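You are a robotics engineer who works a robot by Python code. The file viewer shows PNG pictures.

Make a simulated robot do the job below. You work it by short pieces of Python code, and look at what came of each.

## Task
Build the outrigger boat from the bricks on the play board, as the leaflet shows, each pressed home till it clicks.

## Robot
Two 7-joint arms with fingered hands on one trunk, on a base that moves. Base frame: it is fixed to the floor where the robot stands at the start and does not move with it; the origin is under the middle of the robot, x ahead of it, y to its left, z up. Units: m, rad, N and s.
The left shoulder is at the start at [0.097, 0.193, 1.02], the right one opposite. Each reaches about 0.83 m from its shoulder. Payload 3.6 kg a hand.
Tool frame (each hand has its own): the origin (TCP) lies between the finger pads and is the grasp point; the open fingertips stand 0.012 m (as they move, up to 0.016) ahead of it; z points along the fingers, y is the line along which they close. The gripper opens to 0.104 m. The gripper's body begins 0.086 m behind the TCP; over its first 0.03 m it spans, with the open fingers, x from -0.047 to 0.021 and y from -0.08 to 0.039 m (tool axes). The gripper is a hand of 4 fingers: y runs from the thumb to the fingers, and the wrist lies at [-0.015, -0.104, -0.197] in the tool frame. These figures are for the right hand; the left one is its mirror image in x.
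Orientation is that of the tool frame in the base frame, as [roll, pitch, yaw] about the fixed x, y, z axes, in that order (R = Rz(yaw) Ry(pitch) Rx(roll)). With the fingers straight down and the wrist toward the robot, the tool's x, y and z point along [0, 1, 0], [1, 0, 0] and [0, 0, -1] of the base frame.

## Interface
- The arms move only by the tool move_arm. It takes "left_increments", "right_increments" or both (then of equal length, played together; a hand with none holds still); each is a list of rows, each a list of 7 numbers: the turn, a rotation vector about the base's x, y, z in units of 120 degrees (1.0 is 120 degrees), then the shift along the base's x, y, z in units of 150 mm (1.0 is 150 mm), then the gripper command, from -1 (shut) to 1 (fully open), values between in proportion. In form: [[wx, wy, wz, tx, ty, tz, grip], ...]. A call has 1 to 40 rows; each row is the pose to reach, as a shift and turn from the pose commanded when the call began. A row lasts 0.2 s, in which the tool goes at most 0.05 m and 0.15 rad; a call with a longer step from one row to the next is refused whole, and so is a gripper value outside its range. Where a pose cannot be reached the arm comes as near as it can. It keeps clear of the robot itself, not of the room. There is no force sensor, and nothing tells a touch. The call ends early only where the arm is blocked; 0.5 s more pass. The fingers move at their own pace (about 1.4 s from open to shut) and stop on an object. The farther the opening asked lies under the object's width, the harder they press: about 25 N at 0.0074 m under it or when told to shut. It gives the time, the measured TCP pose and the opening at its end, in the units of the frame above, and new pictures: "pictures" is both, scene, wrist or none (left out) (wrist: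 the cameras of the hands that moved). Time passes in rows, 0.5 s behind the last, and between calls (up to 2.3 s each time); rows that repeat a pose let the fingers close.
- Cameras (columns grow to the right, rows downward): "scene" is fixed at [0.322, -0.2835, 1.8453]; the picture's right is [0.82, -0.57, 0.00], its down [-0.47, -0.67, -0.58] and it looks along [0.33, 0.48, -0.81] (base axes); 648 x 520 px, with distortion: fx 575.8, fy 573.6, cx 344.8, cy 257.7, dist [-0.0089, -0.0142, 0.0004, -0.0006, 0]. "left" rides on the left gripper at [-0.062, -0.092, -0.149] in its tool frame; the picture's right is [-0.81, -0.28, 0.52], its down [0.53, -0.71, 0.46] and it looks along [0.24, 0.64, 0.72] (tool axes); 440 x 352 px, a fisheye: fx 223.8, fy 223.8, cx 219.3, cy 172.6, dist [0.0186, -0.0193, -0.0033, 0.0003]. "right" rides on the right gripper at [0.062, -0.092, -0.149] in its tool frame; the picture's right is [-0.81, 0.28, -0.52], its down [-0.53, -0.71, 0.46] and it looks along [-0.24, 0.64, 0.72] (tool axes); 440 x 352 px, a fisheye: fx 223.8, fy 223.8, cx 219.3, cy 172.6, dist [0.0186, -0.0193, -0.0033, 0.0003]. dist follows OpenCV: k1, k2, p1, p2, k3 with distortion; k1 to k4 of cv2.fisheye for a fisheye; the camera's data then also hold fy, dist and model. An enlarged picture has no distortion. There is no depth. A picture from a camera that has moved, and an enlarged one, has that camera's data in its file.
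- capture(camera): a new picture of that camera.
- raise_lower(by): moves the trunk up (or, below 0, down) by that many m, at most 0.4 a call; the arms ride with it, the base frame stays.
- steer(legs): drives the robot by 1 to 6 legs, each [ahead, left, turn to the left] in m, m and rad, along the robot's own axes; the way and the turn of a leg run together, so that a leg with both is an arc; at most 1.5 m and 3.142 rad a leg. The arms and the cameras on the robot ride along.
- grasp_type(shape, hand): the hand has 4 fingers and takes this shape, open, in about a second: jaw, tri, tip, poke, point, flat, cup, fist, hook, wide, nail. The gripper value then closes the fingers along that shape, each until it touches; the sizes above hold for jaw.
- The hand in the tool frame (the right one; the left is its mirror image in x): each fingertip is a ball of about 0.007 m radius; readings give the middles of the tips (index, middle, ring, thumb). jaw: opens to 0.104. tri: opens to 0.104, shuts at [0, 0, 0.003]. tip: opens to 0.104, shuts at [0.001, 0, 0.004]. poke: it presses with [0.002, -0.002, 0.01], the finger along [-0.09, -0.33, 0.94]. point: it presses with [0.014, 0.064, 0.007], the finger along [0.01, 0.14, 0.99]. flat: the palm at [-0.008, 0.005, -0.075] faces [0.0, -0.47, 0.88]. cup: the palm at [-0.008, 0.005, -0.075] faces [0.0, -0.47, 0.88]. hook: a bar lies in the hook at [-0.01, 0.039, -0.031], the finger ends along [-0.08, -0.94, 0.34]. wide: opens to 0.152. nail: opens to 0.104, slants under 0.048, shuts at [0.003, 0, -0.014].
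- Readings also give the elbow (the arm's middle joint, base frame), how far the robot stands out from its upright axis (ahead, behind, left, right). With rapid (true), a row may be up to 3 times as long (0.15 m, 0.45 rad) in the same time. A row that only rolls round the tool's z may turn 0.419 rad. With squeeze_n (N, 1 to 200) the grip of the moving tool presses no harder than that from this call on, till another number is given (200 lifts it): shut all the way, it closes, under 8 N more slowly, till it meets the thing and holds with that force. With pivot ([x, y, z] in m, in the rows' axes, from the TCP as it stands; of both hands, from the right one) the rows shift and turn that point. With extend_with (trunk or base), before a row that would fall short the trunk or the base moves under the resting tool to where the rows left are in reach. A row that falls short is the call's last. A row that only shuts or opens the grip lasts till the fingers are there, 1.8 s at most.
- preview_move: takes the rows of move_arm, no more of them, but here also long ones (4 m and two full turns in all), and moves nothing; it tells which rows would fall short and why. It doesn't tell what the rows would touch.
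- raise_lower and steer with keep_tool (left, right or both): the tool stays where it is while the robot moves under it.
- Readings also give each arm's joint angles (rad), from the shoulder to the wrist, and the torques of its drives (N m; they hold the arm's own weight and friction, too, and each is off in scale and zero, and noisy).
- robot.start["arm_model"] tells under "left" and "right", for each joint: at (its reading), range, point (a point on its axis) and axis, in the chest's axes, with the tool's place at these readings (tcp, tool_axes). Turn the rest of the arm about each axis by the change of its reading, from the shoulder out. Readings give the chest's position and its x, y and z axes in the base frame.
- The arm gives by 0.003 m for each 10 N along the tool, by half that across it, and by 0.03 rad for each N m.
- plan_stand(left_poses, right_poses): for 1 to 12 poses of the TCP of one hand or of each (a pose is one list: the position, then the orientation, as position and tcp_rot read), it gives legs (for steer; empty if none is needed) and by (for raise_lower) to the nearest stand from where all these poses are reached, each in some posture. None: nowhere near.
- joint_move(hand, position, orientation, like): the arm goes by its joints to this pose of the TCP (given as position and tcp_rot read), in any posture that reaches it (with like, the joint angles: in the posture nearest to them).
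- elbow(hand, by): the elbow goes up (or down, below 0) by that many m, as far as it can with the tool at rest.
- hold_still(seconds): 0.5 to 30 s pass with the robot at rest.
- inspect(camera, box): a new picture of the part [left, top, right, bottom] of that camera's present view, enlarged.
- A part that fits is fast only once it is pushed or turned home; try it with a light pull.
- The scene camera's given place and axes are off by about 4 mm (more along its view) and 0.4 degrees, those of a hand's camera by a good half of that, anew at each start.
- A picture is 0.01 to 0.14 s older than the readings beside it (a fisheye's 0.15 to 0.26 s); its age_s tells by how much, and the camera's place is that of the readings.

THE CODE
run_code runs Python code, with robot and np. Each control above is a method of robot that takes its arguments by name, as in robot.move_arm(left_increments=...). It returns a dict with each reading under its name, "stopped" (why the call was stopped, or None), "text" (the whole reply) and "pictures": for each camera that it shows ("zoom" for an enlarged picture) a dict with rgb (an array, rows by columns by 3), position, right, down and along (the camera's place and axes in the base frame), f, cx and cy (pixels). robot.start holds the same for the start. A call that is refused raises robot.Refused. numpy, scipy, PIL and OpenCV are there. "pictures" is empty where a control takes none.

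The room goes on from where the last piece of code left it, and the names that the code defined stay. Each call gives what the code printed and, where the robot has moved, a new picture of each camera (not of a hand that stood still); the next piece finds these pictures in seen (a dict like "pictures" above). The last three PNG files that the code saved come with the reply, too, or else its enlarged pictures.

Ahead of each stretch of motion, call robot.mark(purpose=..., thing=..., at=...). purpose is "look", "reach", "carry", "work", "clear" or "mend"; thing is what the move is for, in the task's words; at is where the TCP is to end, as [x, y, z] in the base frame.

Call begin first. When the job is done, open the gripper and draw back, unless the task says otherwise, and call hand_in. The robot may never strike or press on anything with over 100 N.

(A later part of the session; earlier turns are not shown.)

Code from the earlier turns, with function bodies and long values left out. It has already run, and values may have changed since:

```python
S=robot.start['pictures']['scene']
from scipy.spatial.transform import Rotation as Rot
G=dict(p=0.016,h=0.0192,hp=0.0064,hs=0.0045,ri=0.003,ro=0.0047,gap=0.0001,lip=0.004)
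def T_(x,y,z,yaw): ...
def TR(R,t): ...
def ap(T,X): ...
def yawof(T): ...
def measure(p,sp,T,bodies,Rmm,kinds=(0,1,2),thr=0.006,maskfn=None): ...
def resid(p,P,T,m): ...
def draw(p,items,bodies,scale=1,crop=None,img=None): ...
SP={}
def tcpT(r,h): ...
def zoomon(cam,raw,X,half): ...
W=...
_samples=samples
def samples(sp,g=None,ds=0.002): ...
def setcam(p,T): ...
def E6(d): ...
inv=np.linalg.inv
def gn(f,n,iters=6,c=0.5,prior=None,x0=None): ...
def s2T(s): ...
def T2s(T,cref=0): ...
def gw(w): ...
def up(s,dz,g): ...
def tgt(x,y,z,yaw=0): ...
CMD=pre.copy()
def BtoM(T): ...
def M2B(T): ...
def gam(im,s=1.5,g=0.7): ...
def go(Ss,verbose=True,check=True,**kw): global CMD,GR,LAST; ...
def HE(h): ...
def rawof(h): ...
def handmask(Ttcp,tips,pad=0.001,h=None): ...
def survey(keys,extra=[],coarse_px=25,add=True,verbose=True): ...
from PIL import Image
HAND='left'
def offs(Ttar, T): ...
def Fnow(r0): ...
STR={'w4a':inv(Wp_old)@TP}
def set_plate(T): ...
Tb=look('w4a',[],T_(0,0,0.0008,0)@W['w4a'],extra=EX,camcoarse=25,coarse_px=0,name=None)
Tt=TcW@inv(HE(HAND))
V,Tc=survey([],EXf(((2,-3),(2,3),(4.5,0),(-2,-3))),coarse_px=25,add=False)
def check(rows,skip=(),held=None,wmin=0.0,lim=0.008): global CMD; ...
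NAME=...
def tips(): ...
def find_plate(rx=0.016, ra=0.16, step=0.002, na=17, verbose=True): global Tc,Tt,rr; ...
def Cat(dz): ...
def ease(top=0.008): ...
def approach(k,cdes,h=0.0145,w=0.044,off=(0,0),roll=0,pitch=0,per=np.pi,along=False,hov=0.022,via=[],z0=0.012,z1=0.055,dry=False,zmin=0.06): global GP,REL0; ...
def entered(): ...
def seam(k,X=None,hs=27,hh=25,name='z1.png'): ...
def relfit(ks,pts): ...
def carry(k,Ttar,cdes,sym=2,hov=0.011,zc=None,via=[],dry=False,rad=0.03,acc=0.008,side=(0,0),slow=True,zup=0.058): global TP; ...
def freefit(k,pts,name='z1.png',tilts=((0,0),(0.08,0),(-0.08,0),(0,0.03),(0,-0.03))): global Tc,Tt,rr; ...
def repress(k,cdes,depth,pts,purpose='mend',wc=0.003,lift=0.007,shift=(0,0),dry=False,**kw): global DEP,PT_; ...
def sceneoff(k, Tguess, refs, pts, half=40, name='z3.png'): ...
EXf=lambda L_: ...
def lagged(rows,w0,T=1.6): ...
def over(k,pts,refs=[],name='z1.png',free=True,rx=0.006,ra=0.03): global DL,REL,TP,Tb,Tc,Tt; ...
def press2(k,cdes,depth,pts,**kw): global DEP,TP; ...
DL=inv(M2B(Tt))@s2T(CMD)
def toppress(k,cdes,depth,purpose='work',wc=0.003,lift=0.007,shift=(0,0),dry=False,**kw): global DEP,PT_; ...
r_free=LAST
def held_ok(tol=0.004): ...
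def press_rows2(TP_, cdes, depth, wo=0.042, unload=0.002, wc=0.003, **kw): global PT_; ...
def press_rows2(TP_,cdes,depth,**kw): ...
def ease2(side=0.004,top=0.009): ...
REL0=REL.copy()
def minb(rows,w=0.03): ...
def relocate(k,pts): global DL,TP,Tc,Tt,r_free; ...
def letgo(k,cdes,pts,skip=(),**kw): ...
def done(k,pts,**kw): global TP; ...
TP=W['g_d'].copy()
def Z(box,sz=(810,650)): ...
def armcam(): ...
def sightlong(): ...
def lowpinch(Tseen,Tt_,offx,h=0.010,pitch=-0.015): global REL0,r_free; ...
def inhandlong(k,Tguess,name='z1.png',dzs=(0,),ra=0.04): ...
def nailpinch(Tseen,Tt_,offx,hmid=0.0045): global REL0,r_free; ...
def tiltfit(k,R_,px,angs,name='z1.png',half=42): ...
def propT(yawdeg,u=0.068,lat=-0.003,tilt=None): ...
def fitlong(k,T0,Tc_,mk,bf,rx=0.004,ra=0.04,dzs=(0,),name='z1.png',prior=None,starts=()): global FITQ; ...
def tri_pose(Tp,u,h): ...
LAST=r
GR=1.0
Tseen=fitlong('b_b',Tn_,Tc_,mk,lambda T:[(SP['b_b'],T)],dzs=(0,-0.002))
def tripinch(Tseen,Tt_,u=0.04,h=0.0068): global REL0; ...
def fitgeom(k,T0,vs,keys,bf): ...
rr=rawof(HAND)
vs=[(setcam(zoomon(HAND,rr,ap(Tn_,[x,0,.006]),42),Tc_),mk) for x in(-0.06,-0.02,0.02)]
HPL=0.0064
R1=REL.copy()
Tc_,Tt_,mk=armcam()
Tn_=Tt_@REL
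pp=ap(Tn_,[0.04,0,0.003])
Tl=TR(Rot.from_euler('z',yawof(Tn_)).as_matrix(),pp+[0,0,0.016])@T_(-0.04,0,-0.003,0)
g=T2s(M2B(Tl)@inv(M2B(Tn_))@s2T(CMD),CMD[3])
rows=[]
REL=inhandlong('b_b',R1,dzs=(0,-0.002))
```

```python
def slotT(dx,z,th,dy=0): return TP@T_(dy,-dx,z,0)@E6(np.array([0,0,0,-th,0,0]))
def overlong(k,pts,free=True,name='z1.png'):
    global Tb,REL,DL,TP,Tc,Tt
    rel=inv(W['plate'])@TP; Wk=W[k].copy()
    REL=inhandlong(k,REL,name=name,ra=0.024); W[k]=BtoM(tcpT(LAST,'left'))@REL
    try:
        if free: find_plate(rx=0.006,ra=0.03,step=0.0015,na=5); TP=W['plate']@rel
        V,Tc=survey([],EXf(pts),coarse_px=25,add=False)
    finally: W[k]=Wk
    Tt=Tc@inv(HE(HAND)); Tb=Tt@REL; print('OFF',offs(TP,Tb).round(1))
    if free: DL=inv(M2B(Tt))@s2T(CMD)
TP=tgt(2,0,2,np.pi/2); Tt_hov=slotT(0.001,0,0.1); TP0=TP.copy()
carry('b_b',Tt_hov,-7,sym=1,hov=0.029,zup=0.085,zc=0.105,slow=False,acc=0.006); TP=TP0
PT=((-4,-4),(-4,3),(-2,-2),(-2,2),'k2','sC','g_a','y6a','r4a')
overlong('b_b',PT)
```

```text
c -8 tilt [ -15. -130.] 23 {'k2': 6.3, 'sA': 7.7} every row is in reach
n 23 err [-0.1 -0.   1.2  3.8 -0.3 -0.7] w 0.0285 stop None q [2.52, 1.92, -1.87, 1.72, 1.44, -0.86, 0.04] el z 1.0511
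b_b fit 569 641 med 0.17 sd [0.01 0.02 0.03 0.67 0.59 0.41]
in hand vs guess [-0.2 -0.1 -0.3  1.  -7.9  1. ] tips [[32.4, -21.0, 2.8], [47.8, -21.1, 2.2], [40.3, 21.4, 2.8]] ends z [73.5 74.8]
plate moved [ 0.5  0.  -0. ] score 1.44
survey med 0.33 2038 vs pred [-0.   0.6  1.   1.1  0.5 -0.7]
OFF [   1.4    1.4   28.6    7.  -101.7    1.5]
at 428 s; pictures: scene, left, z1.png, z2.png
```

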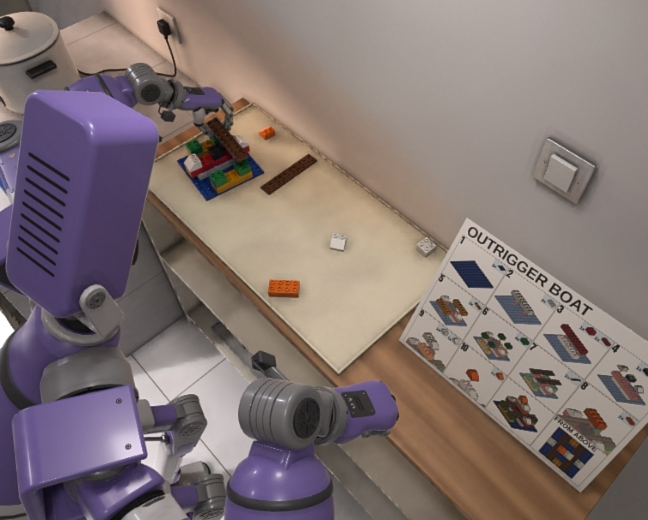

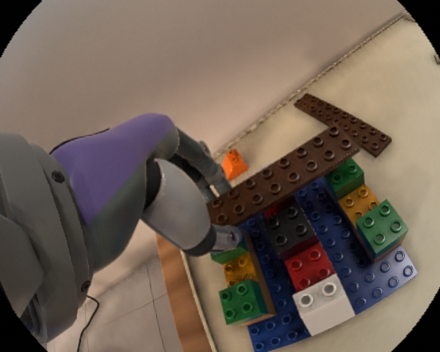

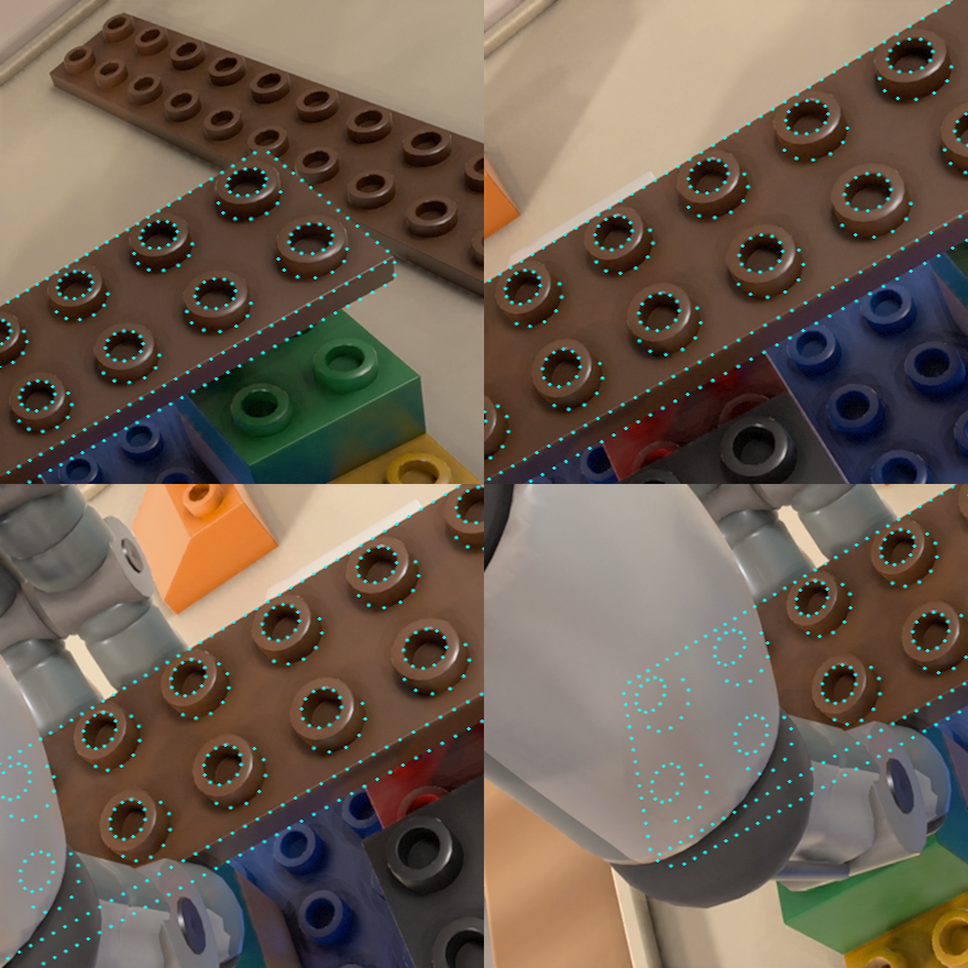

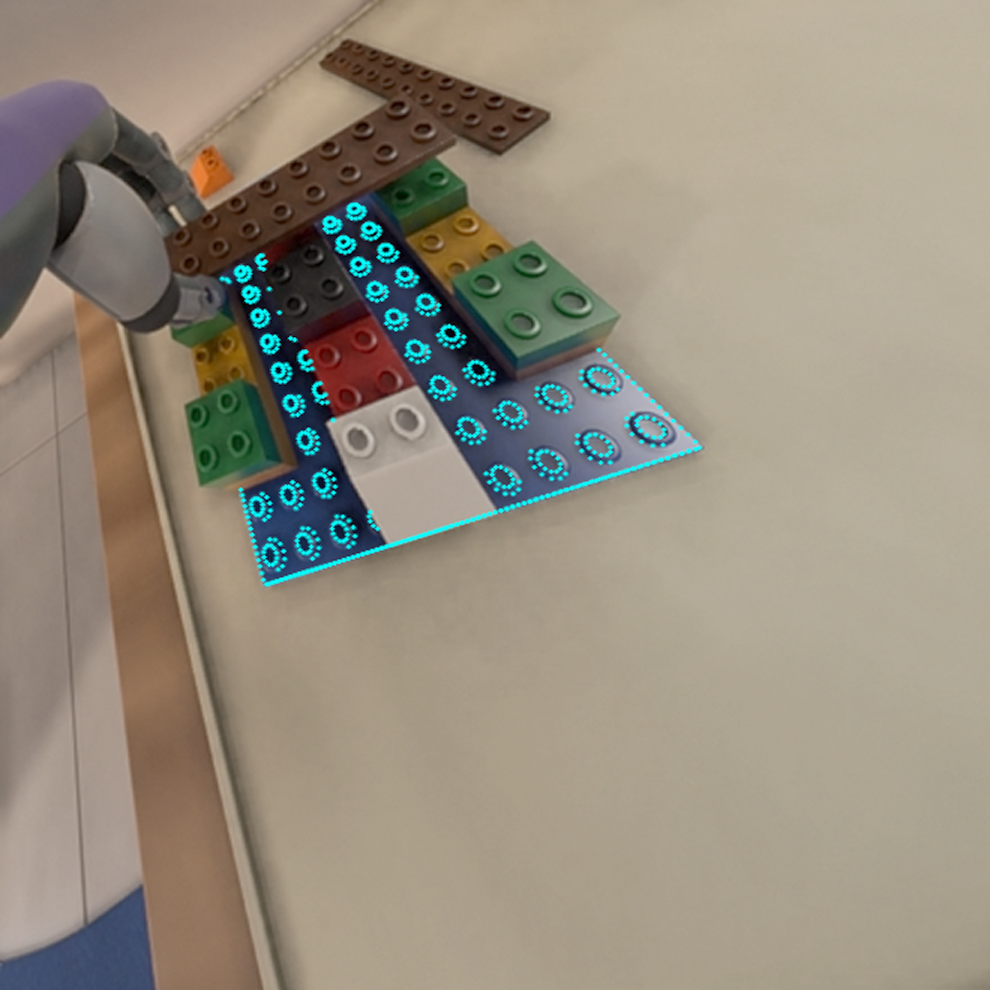

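```python
def slotrows(way):
    M=inv(M2B(Tb))@s2T(CMD)
    return [np.r_[T2s(M2B(slotT(*w_))@M,CMD[3]),-1] for w_ in way]
def insert(k,bias=0.0):
    global r_free
    r_free=LAST
    way=[(0.001,0.025,0.1),(0.001,0.0215,0.1),(0.001,0.0192,0.1),(0.0008,0.0187,0.1),(-0.0004,0.0186,0.1),(-0.0009,0.0185,0.1),(-0.0009,0.0175,0.09),(-0.0007,0.0155,0.06),(-0.0004,0.013,0.025),(-0.0002,0.011,0),(-0.0002,0.011,0),(-0.0002,0.011,0)]
    rows=slotrows([(a+bias,b,c) for a,b,c in way])
    robot.mark(purpose='carry',thing=NAME[k],at=[float(v) for v in slotrows([(0,0.002,0)])[0][:3]])
    go(rows); print('F',Fnow(r_free),tips())
insert('b_b'); overlong('b_b',PT)
```

```text
n 12 err [-0.1  0.5  0.8 -0.6  0.9 -0.4] w 0.0285 stop None q [2.49, 1.85, -1.89, 1.66, 1.48, -0.92, 0.04] el z 1.0611
F [-0.  -0.5  0.3] [[-7.9, 21.7, 3.8], [7.6, 21.8, 4.0], [0.0, -20.7, 2.3]]
b_b fit 554 586 med 0.15 sd [0.01 0.02 0.03 0.68 0.56 0.39]
in hand vs guess [ 0.  -0.1 -0.1  2.3 -1.2  1.2] tips [[32.3, -20.9, 2.9], [47.8, -21.1, 2.3], [40.4, 21.5, 2.8]] ends z [56.3 57. ]
plate moved [-1.5  0.  -0. ] score 1.37
survey med 0.36 1644 vs pred [-0.4  1.1  0.7  3.   1.9  0.3]
OFF [-0.3 -0.4 11.3  2.3  3.8 -3.7]
at 431 s; pictures: scene, left, z1.png, z2.png
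```

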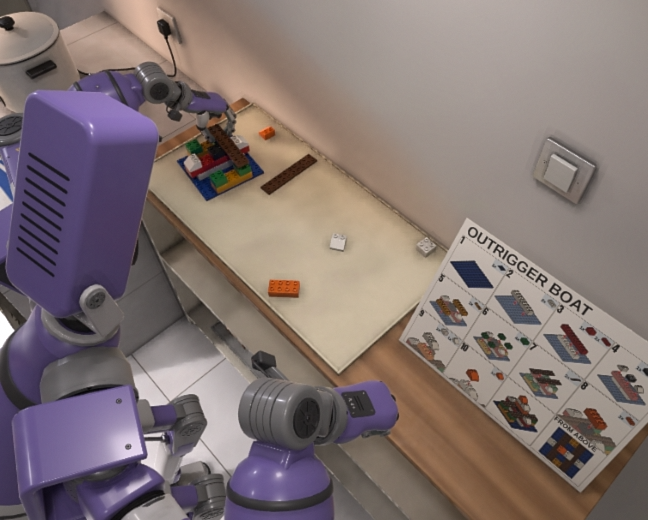

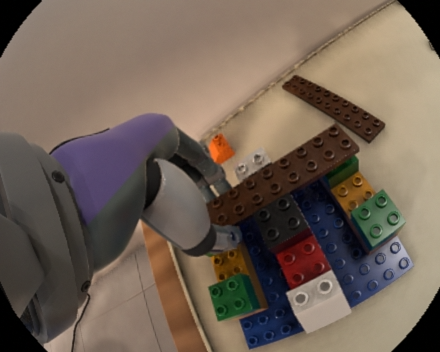

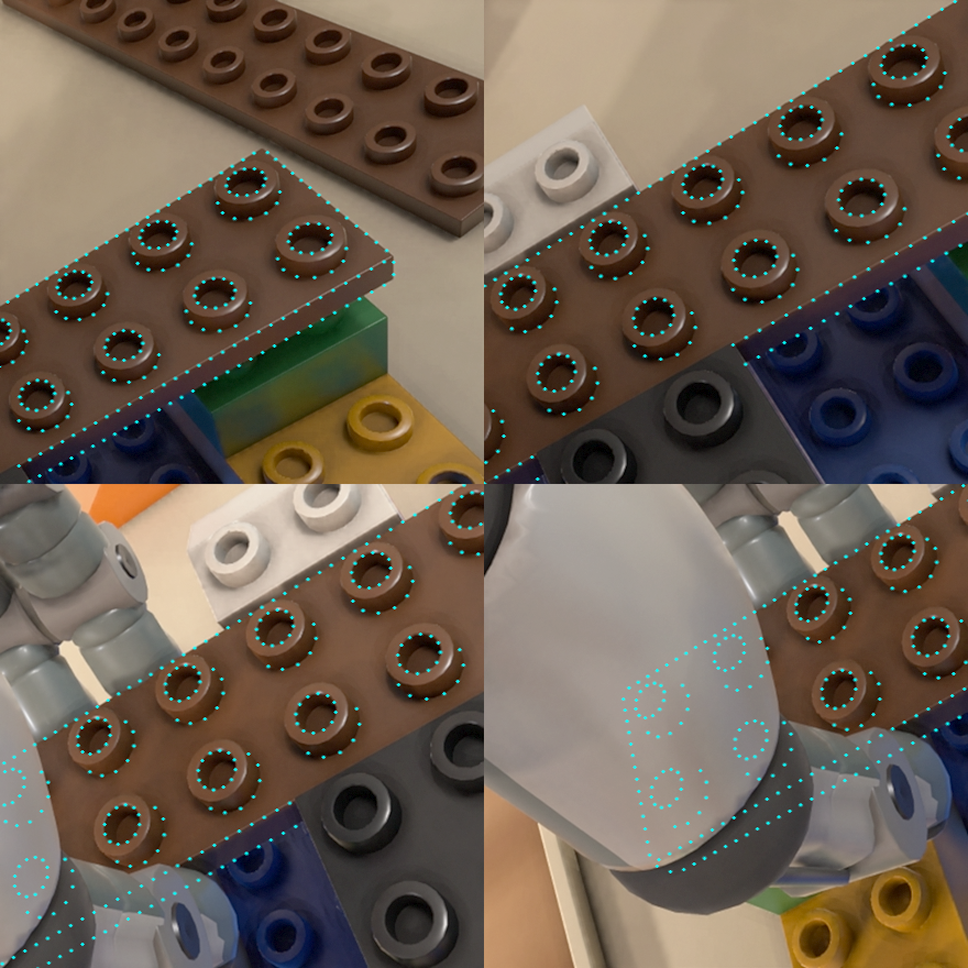

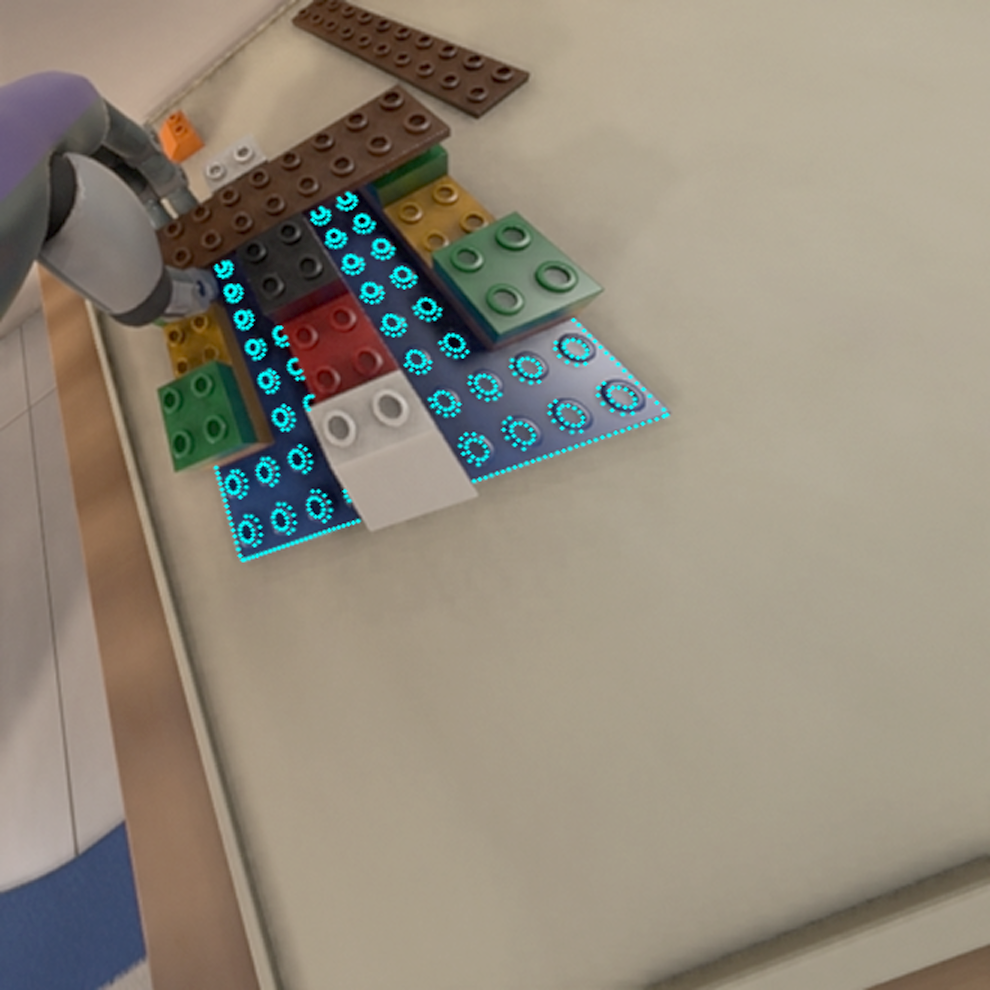

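```python
rows=slotrows([(0,z,0) for z in(0.0085,0.0062,0.0045,0.003,0.002,0.0017,0.0017,0.0017)])
go(rows); print('F',Fnow(r_free),tips()); overlong('b_b',PT,free=False); print(entered())
seam('b_b',X=ap(TP,[-0.05,0,0]),name='z2.png',hs=30,hh=50)
```

```text
n 8 err [ 1.2  0.4  2.2  2.8  0.2 -4.6] w 0.0285 stop None q [2.48, 1.85, -1.91, 1.66, 1.48, -0.87, 0.05] el z 1.0616
F [-0.2 -0.5  2.6] [[-7.8, 21.8, 4.0], [7.3, 21.1, 3.7], [0.0, -20.7, 2.3]]
b_b fit 556 581 med 0.14 sd [0.01 0.02 0.03 0.68 0.55 0.39]
in hand vs guess [ 0.1  0.5  0.8  3.4  1.9 -4.9] tips [[32.5, -21.3, 2.0], [47.6, -20.6, 1.9], [40.2, 21.2, 1.9]] ends z [48.1 47.5]
survey med 0.34 1553 vs pred [-0.8  0.5 -0.   1.5 -0.9  0.1]
OFF [ 0.  -0.   3.6 -3.2 -0.9  0.6]
along the view [ 0.  -0.   3.6]
True
at 433 s; pictures: scene, left, z1.png, z2.png
```

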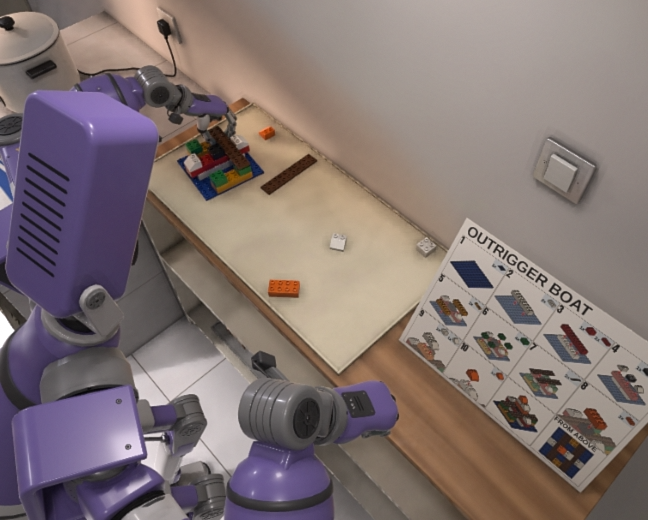

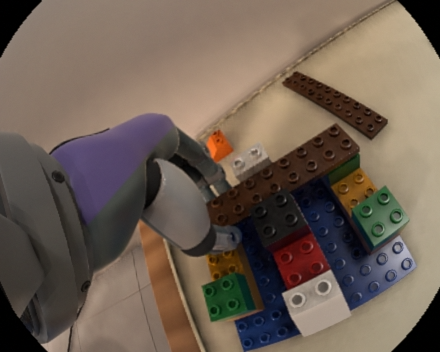

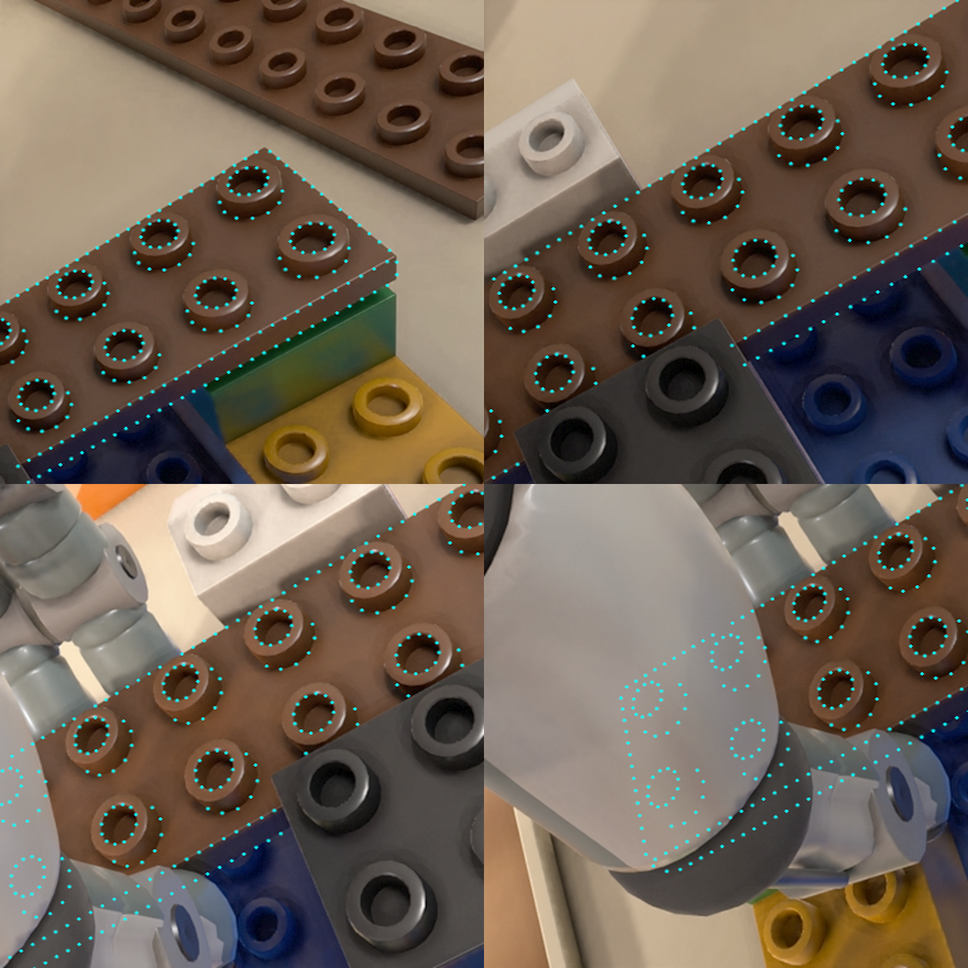

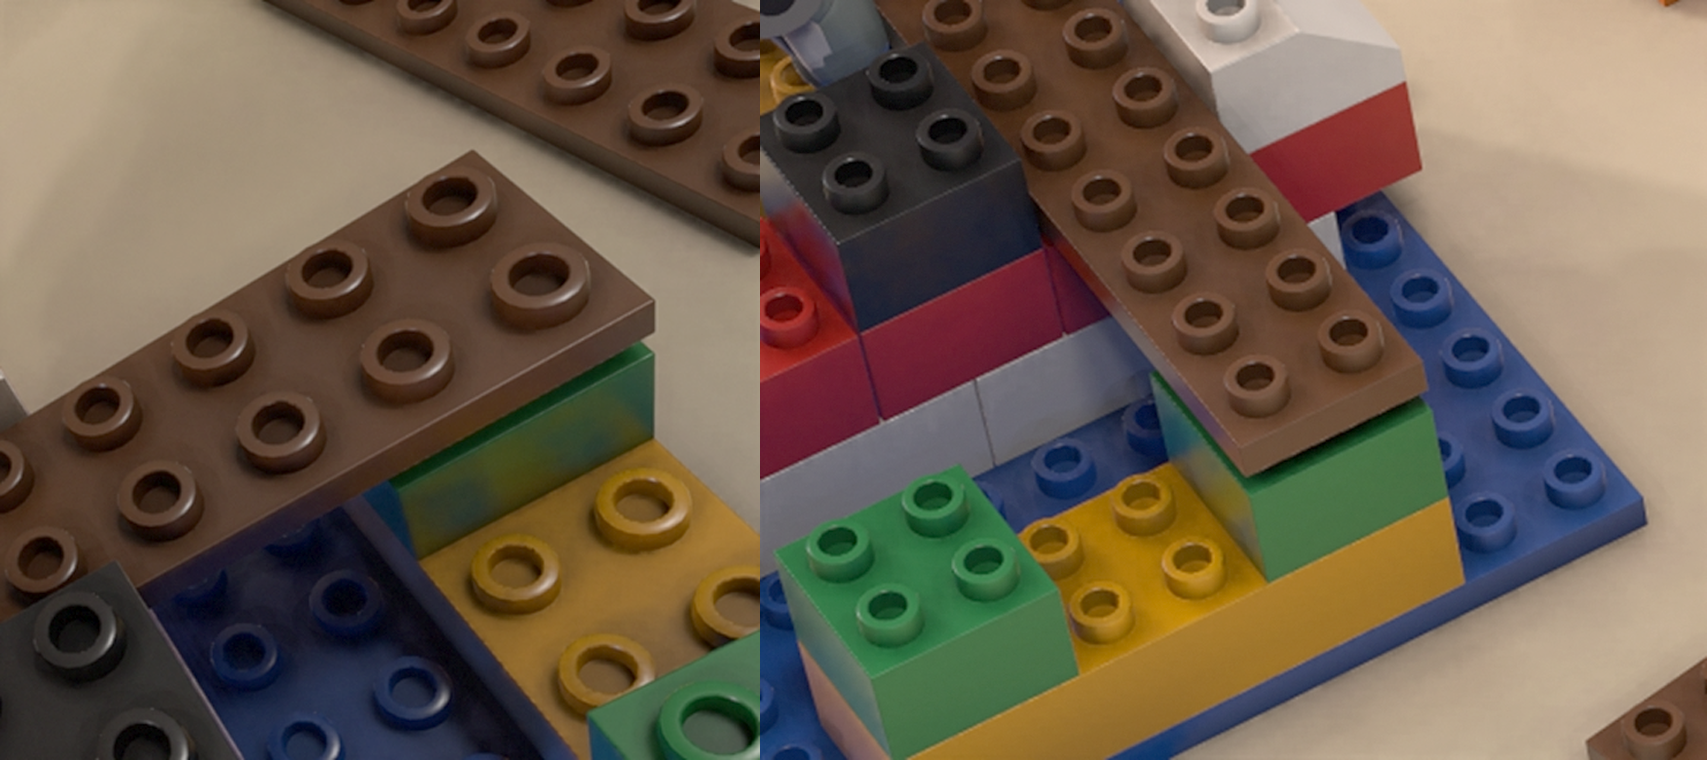

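```python
def donelong(k,pts,name='z1.png'):
    global TP,Tc,Tt
    find_plate(rx=0.005,ra=0.04,step=0.00125,na=5); TP=W[k].copy()
    V,Tc=survey([],EXf(pts),coarse_px=25,add=False); Tt=Tc@inv(HE(HAND)); mk=handmask(Tt,LAST[HAND+'_fingertips'],0.002)
    bf=lambda T:[(SP[j],T_(0,0,-0.001,0)@W[j]) for j in STR if j!=k]+[(SP[k],T)]
    st=[TP@T_(0,0,z,0)@E6(np.array([0,0,0,0,a,0])) for z,a in((0.0016,0.022),(0.0016,-0.022),(0.003,0))]
    T=fitlong(k,T_(0,0,0.0003,0)@TP,Tc,mk,bf,dzs=(),starts=st,name=name,prior=[.0005,.0005,.004,.1,.1,.005])
    print('OFF',offs(TP,T).round(1),'gaps at y=-64,0,64',(ap(inv(TP)@T,np.array([[-.064,0,0],[0,0,0],[.064,0,0]]))[:,2]*1e3).round(1),'tips',((ap(Tt,np.array(LAST[HAND+'_fingertips']))-W[k][:3,3])@W['plate'][:3,:3]*1e3).round(1)[[0,1,3]].tolist())
    return T
letgo('b_b',-7,PT,skip=['g_c','r4b'],unload=0.0015,sgn=1,off=(0,0.032),h=HPL)
rows=toppress('b_b',-7,0.0165,sgn=1,off=(0,0.032),h=HPL,dry=True); print(check(rows[:3]+[PT_(0,GR)],skip=['b_b'],lim=0.01))
toppress('b_b',-7,0.0165,sgn=1,off=(0,0.032),h=HPL,comp=(-0.001,0))
T=donelong('b_b',PT)
```

```text
11 {'k2': 7.6, 'sA': 3.5} every row is in reach
n 11 err [ 1.7 -0.8  0.9 -0.2  1.1 -1.4] w 0.003 stop None q [2.43, 1.83, -1.81, 1.78, 1.23, -1.03, 0.48] el z 1.0683
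plate moved [-0.5 -0.5 -0. ] score 1.30
survey med 0.33 1387 vs pred [-0.4  0.8  0.1  1.1 -0.3  0.3]
DL [-1.   0.9  0.   4.1 -2.  -0.9] tips [[10.0, 21.9, 25.5], [4.5, 39.3, 26.7], [-6.4, 27.0, 27.0]]
(9, {'r4b': -1.0, 'r2': 5.0, 'k2': -1.7, 'g_c': 2.1, 'sA': -0.2}, 'every row is in reach')
(4, {'r4b': 9.0, 'k2': 3.9, 'sA': -0.1}, 'every row is in reach')
(9, {'r4b': -1.0, 'r2': 4.6, 'k2': -1.7, 'g_c': 2.1, 'sA': -0.2}, 'every row is in reach')
n 9 err [  1.7  -0.2  19.7   3.6  -9.1 -16.5] w 0.0059 stop None q [2.49, 1.83, -1.89, 1.77, 1.22, -0.99, 0.48] el z 1.0658
F [-5.1  2.9 32.7] [[-8.5, 6.9, 2.6], [9.2, 7.8, 3.1], [-0.1, -11.2, 3.1]]
plate moved [ 1.8 -5.   5. ] score 1.21
survey med 0.34 1402 vs pred [ 4.3 -1.5  0.6 -3.4 -2.9 -1.7]
b_b fit 442 475 med 0.19 sd [0.01 0.02 0.04 1.08 1.06 0.5 ]
OFF [  0.2  -0.1   1.4 -14.7 -40.   -0.5] gaps at y=-64,0,64 [2.3 1.4 0.5] tips [[9.7, 20.4, 20.7], [6.6, 37.8, 20.0], [-9.8, 24.4, 19.9]]
at 438 s; pictures: scene, left, z2.png, z1.png
```

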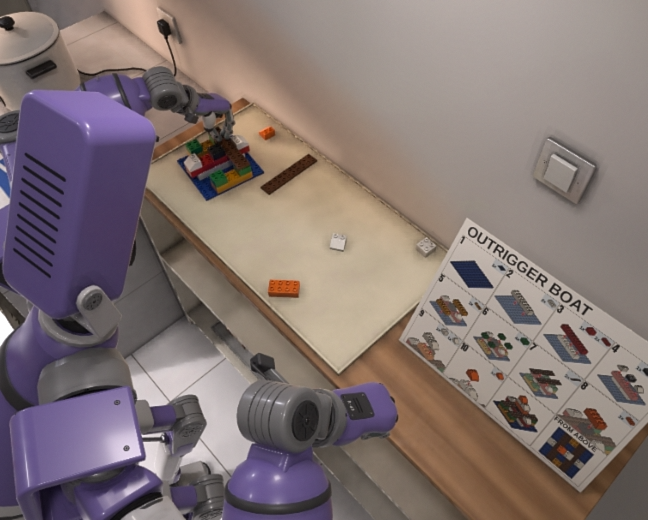

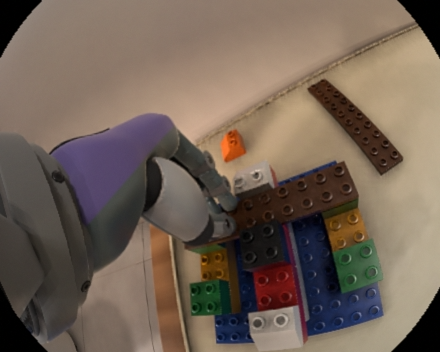

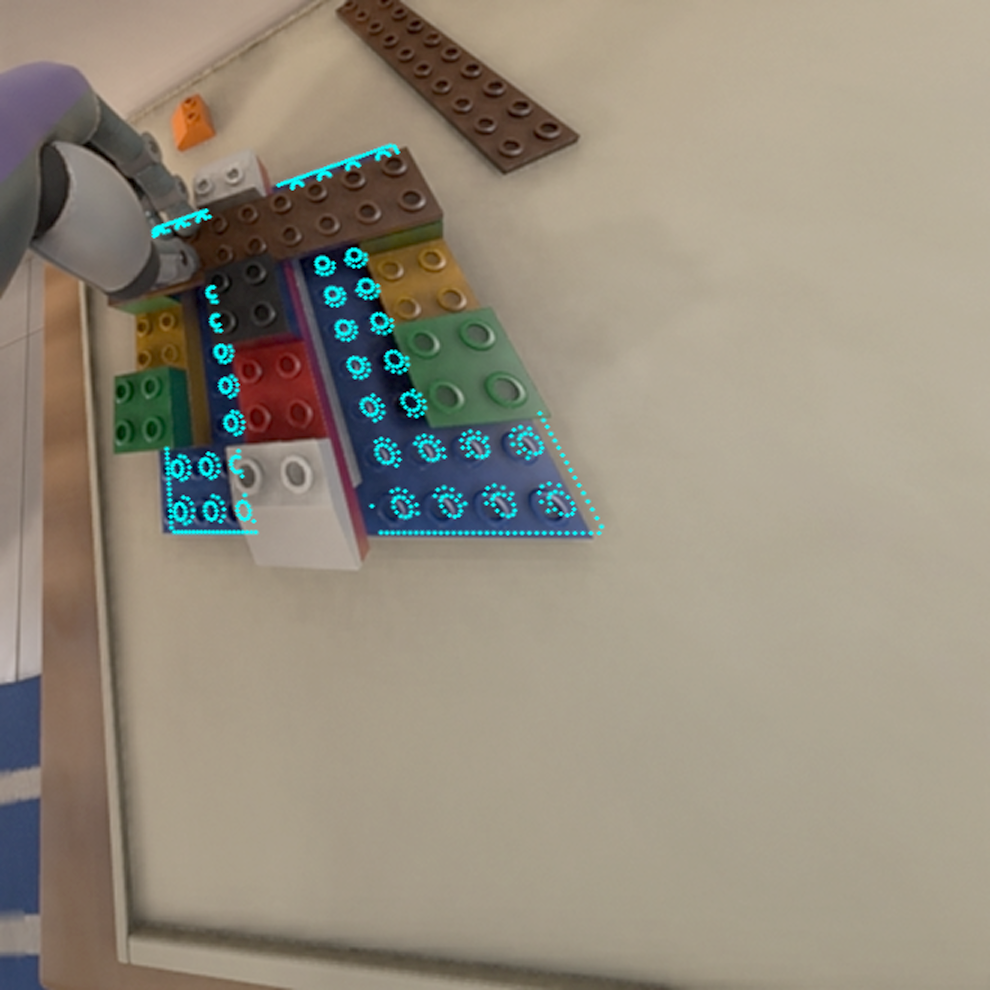

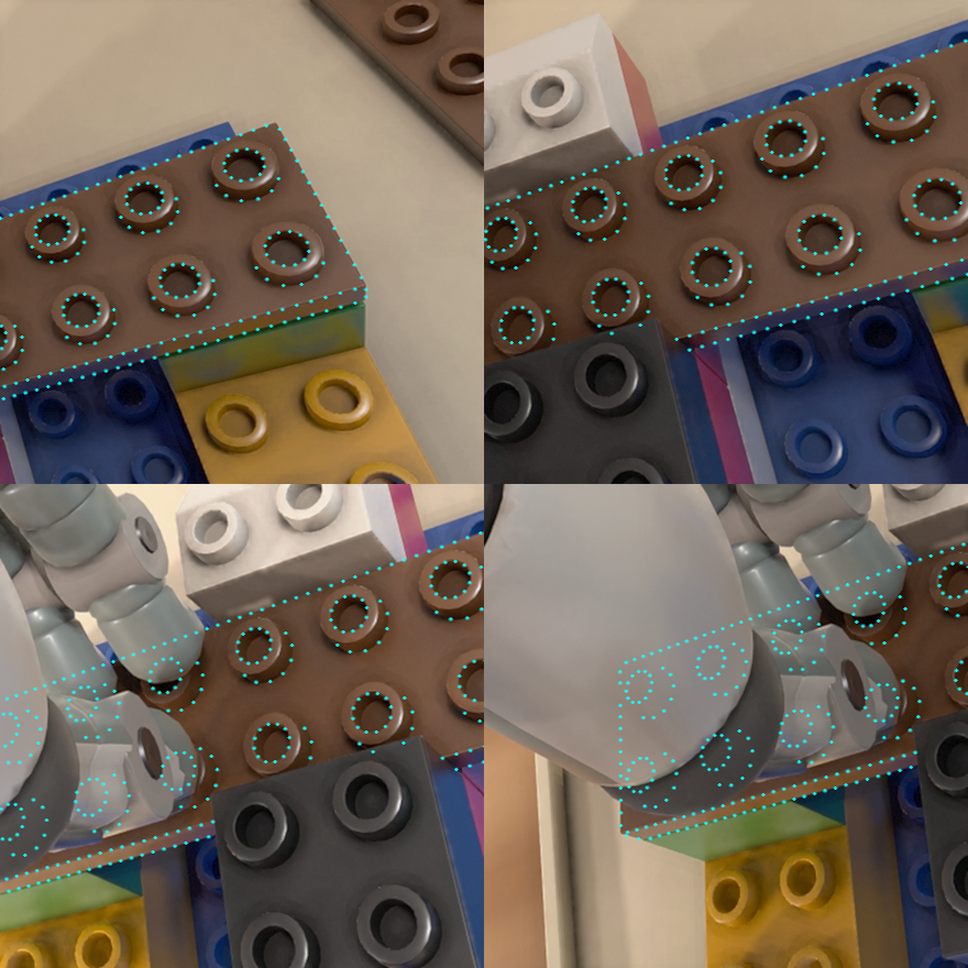

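```python
import inspect as _i
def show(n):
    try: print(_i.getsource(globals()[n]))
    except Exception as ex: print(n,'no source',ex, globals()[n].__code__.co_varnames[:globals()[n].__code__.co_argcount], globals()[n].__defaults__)
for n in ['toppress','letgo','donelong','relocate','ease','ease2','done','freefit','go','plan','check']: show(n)
```

```text
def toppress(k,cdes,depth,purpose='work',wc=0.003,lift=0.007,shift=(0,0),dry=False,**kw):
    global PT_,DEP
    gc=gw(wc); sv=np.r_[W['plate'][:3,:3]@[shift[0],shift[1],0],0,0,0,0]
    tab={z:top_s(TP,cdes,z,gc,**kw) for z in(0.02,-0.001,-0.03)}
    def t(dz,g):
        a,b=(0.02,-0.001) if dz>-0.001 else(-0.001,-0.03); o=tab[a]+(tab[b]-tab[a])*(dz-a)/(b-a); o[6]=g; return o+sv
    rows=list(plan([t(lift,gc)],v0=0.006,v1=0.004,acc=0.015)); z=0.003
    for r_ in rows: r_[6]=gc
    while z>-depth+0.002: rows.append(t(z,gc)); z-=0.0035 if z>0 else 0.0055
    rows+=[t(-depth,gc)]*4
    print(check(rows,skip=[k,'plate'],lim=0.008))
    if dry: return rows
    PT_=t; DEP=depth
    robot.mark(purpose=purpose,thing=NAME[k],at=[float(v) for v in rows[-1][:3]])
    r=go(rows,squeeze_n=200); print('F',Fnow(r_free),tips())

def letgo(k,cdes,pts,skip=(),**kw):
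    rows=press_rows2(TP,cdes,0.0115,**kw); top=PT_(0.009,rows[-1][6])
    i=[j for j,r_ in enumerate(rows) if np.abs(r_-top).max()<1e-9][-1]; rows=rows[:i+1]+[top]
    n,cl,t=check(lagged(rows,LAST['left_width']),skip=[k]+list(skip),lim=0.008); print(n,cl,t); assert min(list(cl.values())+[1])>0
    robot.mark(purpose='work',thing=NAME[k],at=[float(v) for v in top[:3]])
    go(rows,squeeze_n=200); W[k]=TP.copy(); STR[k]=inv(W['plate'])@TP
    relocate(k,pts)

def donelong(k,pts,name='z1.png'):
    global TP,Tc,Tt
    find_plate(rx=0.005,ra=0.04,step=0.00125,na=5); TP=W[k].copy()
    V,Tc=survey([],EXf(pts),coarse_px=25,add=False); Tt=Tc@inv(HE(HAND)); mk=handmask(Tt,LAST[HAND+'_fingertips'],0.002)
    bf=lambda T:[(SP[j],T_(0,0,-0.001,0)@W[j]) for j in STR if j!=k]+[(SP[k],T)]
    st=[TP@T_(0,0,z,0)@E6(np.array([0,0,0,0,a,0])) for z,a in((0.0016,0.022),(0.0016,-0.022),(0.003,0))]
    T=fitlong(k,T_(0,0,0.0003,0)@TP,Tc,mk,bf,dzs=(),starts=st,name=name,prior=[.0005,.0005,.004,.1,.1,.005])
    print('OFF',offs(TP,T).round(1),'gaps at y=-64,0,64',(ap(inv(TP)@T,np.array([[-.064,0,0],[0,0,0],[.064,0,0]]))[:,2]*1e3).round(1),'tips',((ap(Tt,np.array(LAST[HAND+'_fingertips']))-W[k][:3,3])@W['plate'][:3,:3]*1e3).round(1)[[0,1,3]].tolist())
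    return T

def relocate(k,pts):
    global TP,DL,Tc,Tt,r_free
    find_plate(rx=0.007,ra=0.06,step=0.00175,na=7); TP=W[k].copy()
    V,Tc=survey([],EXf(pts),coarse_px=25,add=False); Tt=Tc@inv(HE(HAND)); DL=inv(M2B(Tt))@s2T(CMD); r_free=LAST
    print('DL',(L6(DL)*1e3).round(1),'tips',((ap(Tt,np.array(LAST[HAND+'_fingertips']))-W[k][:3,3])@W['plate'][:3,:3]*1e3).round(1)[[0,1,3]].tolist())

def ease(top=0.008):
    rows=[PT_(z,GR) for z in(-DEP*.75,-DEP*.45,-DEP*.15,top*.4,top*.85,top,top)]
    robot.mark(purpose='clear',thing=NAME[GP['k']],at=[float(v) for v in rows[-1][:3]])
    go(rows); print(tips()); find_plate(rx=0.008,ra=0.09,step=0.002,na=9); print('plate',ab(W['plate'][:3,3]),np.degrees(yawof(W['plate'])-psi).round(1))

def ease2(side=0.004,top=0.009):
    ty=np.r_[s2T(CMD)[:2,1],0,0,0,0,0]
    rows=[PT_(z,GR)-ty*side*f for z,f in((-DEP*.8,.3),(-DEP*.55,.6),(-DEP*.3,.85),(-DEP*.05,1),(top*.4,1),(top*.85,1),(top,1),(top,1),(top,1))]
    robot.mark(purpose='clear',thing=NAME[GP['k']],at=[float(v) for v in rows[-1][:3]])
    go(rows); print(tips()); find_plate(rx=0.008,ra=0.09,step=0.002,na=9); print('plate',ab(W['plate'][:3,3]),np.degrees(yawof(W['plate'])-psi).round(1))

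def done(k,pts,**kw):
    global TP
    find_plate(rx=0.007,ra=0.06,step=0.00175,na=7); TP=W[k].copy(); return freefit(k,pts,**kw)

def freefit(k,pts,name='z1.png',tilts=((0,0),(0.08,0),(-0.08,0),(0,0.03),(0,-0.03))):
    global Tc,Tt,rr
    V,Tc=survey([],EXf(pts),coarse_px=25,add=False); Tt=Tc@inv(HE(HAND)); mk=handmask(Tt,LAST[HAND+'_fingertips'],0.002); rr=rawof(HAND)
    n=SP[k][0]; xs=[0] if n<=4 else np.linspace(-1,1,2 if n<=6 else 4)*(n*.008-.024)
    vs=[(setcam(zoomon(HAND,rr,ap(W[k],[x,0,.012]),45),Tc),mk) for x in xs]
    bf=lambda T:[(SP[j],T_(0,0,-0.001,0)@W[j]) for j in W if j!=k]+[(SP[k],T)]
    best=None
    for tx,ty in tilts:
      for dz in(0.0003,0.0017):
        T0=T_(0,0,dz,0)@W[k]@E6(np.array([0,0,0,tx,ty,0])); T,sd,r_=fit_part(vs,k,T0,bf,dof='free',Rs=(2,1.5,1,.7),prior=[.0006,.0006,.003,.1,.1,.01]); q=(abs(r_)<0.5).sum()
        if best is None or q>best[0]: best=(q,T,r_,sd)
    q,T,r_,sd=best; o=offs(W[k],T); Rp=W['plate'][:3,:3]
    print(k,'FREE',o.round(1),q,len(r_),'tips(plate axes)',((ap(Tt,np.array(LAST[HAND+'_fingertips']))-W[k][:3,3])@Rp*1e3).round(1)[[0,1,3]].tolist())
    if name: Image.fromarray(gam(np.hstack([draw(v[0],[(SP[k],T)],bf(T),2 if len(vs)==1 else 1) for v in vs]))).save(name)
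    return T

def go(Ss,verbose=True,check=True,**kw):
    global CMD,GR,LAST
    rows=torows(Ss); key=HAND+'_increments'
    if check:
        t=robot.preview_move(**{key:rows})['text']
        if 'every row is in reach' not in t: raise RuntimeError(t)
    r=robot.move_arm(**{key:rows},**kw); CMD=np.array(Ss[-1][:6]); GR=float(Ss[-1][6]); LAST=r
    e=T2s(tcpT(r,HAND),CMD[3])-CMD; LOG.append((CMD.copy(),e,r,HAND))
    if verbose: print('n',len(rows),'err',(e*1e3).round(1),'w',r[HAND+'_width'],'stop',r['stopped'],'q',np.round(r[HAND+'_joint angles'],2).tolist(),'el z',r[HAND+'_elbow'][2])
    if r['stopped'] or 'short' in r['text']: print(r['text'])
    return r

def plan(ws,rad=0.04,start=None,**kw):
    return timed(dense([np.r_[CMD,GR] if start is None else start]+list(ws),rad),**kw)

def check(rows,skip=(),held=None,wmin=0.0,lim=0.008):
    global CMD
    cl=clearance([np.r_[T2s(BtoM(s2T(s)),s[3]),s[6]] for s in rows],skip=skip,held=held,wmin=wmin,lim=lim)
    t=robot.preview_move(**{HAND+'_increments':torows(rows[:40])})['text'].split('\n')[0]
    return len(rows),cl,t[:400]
at 438 s; pictures: none, as the robot has not moved
```

```python
p=zoomon('scene',S,W['plate'][:3,3]+[0,0,.03],110)
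Image.fromarray(gam(p['rgb'])).save('z1.png')
rr=rawof('left'); Image.fromarray(gam(rr['rgb'])).resize((880,704),Image.LANCZOS).save('z2.png')
r=robot.capture(camera='scene'); Image.fromarray(gam(r['pictures']['scene']['rgb'])).resize((1296,1040),Image.LANCZOS).save('z3.png')
print(CMD,GR,DEP,LAST['left_joint angles'],LAST['left_elbow'])
```

```text
[ 0.67166773  0.74657855  0.85706225  0.23457516 -0.00193042  0.00387481] -0.9423076923076923 0.0165 [2.487, 1.827, -1.894, 1.766, 1.215, -0.991, 0.478] [0.278, 0.753, 1.0658]
at 438 s; pictures: z1.png, z2.png, z3.png
```

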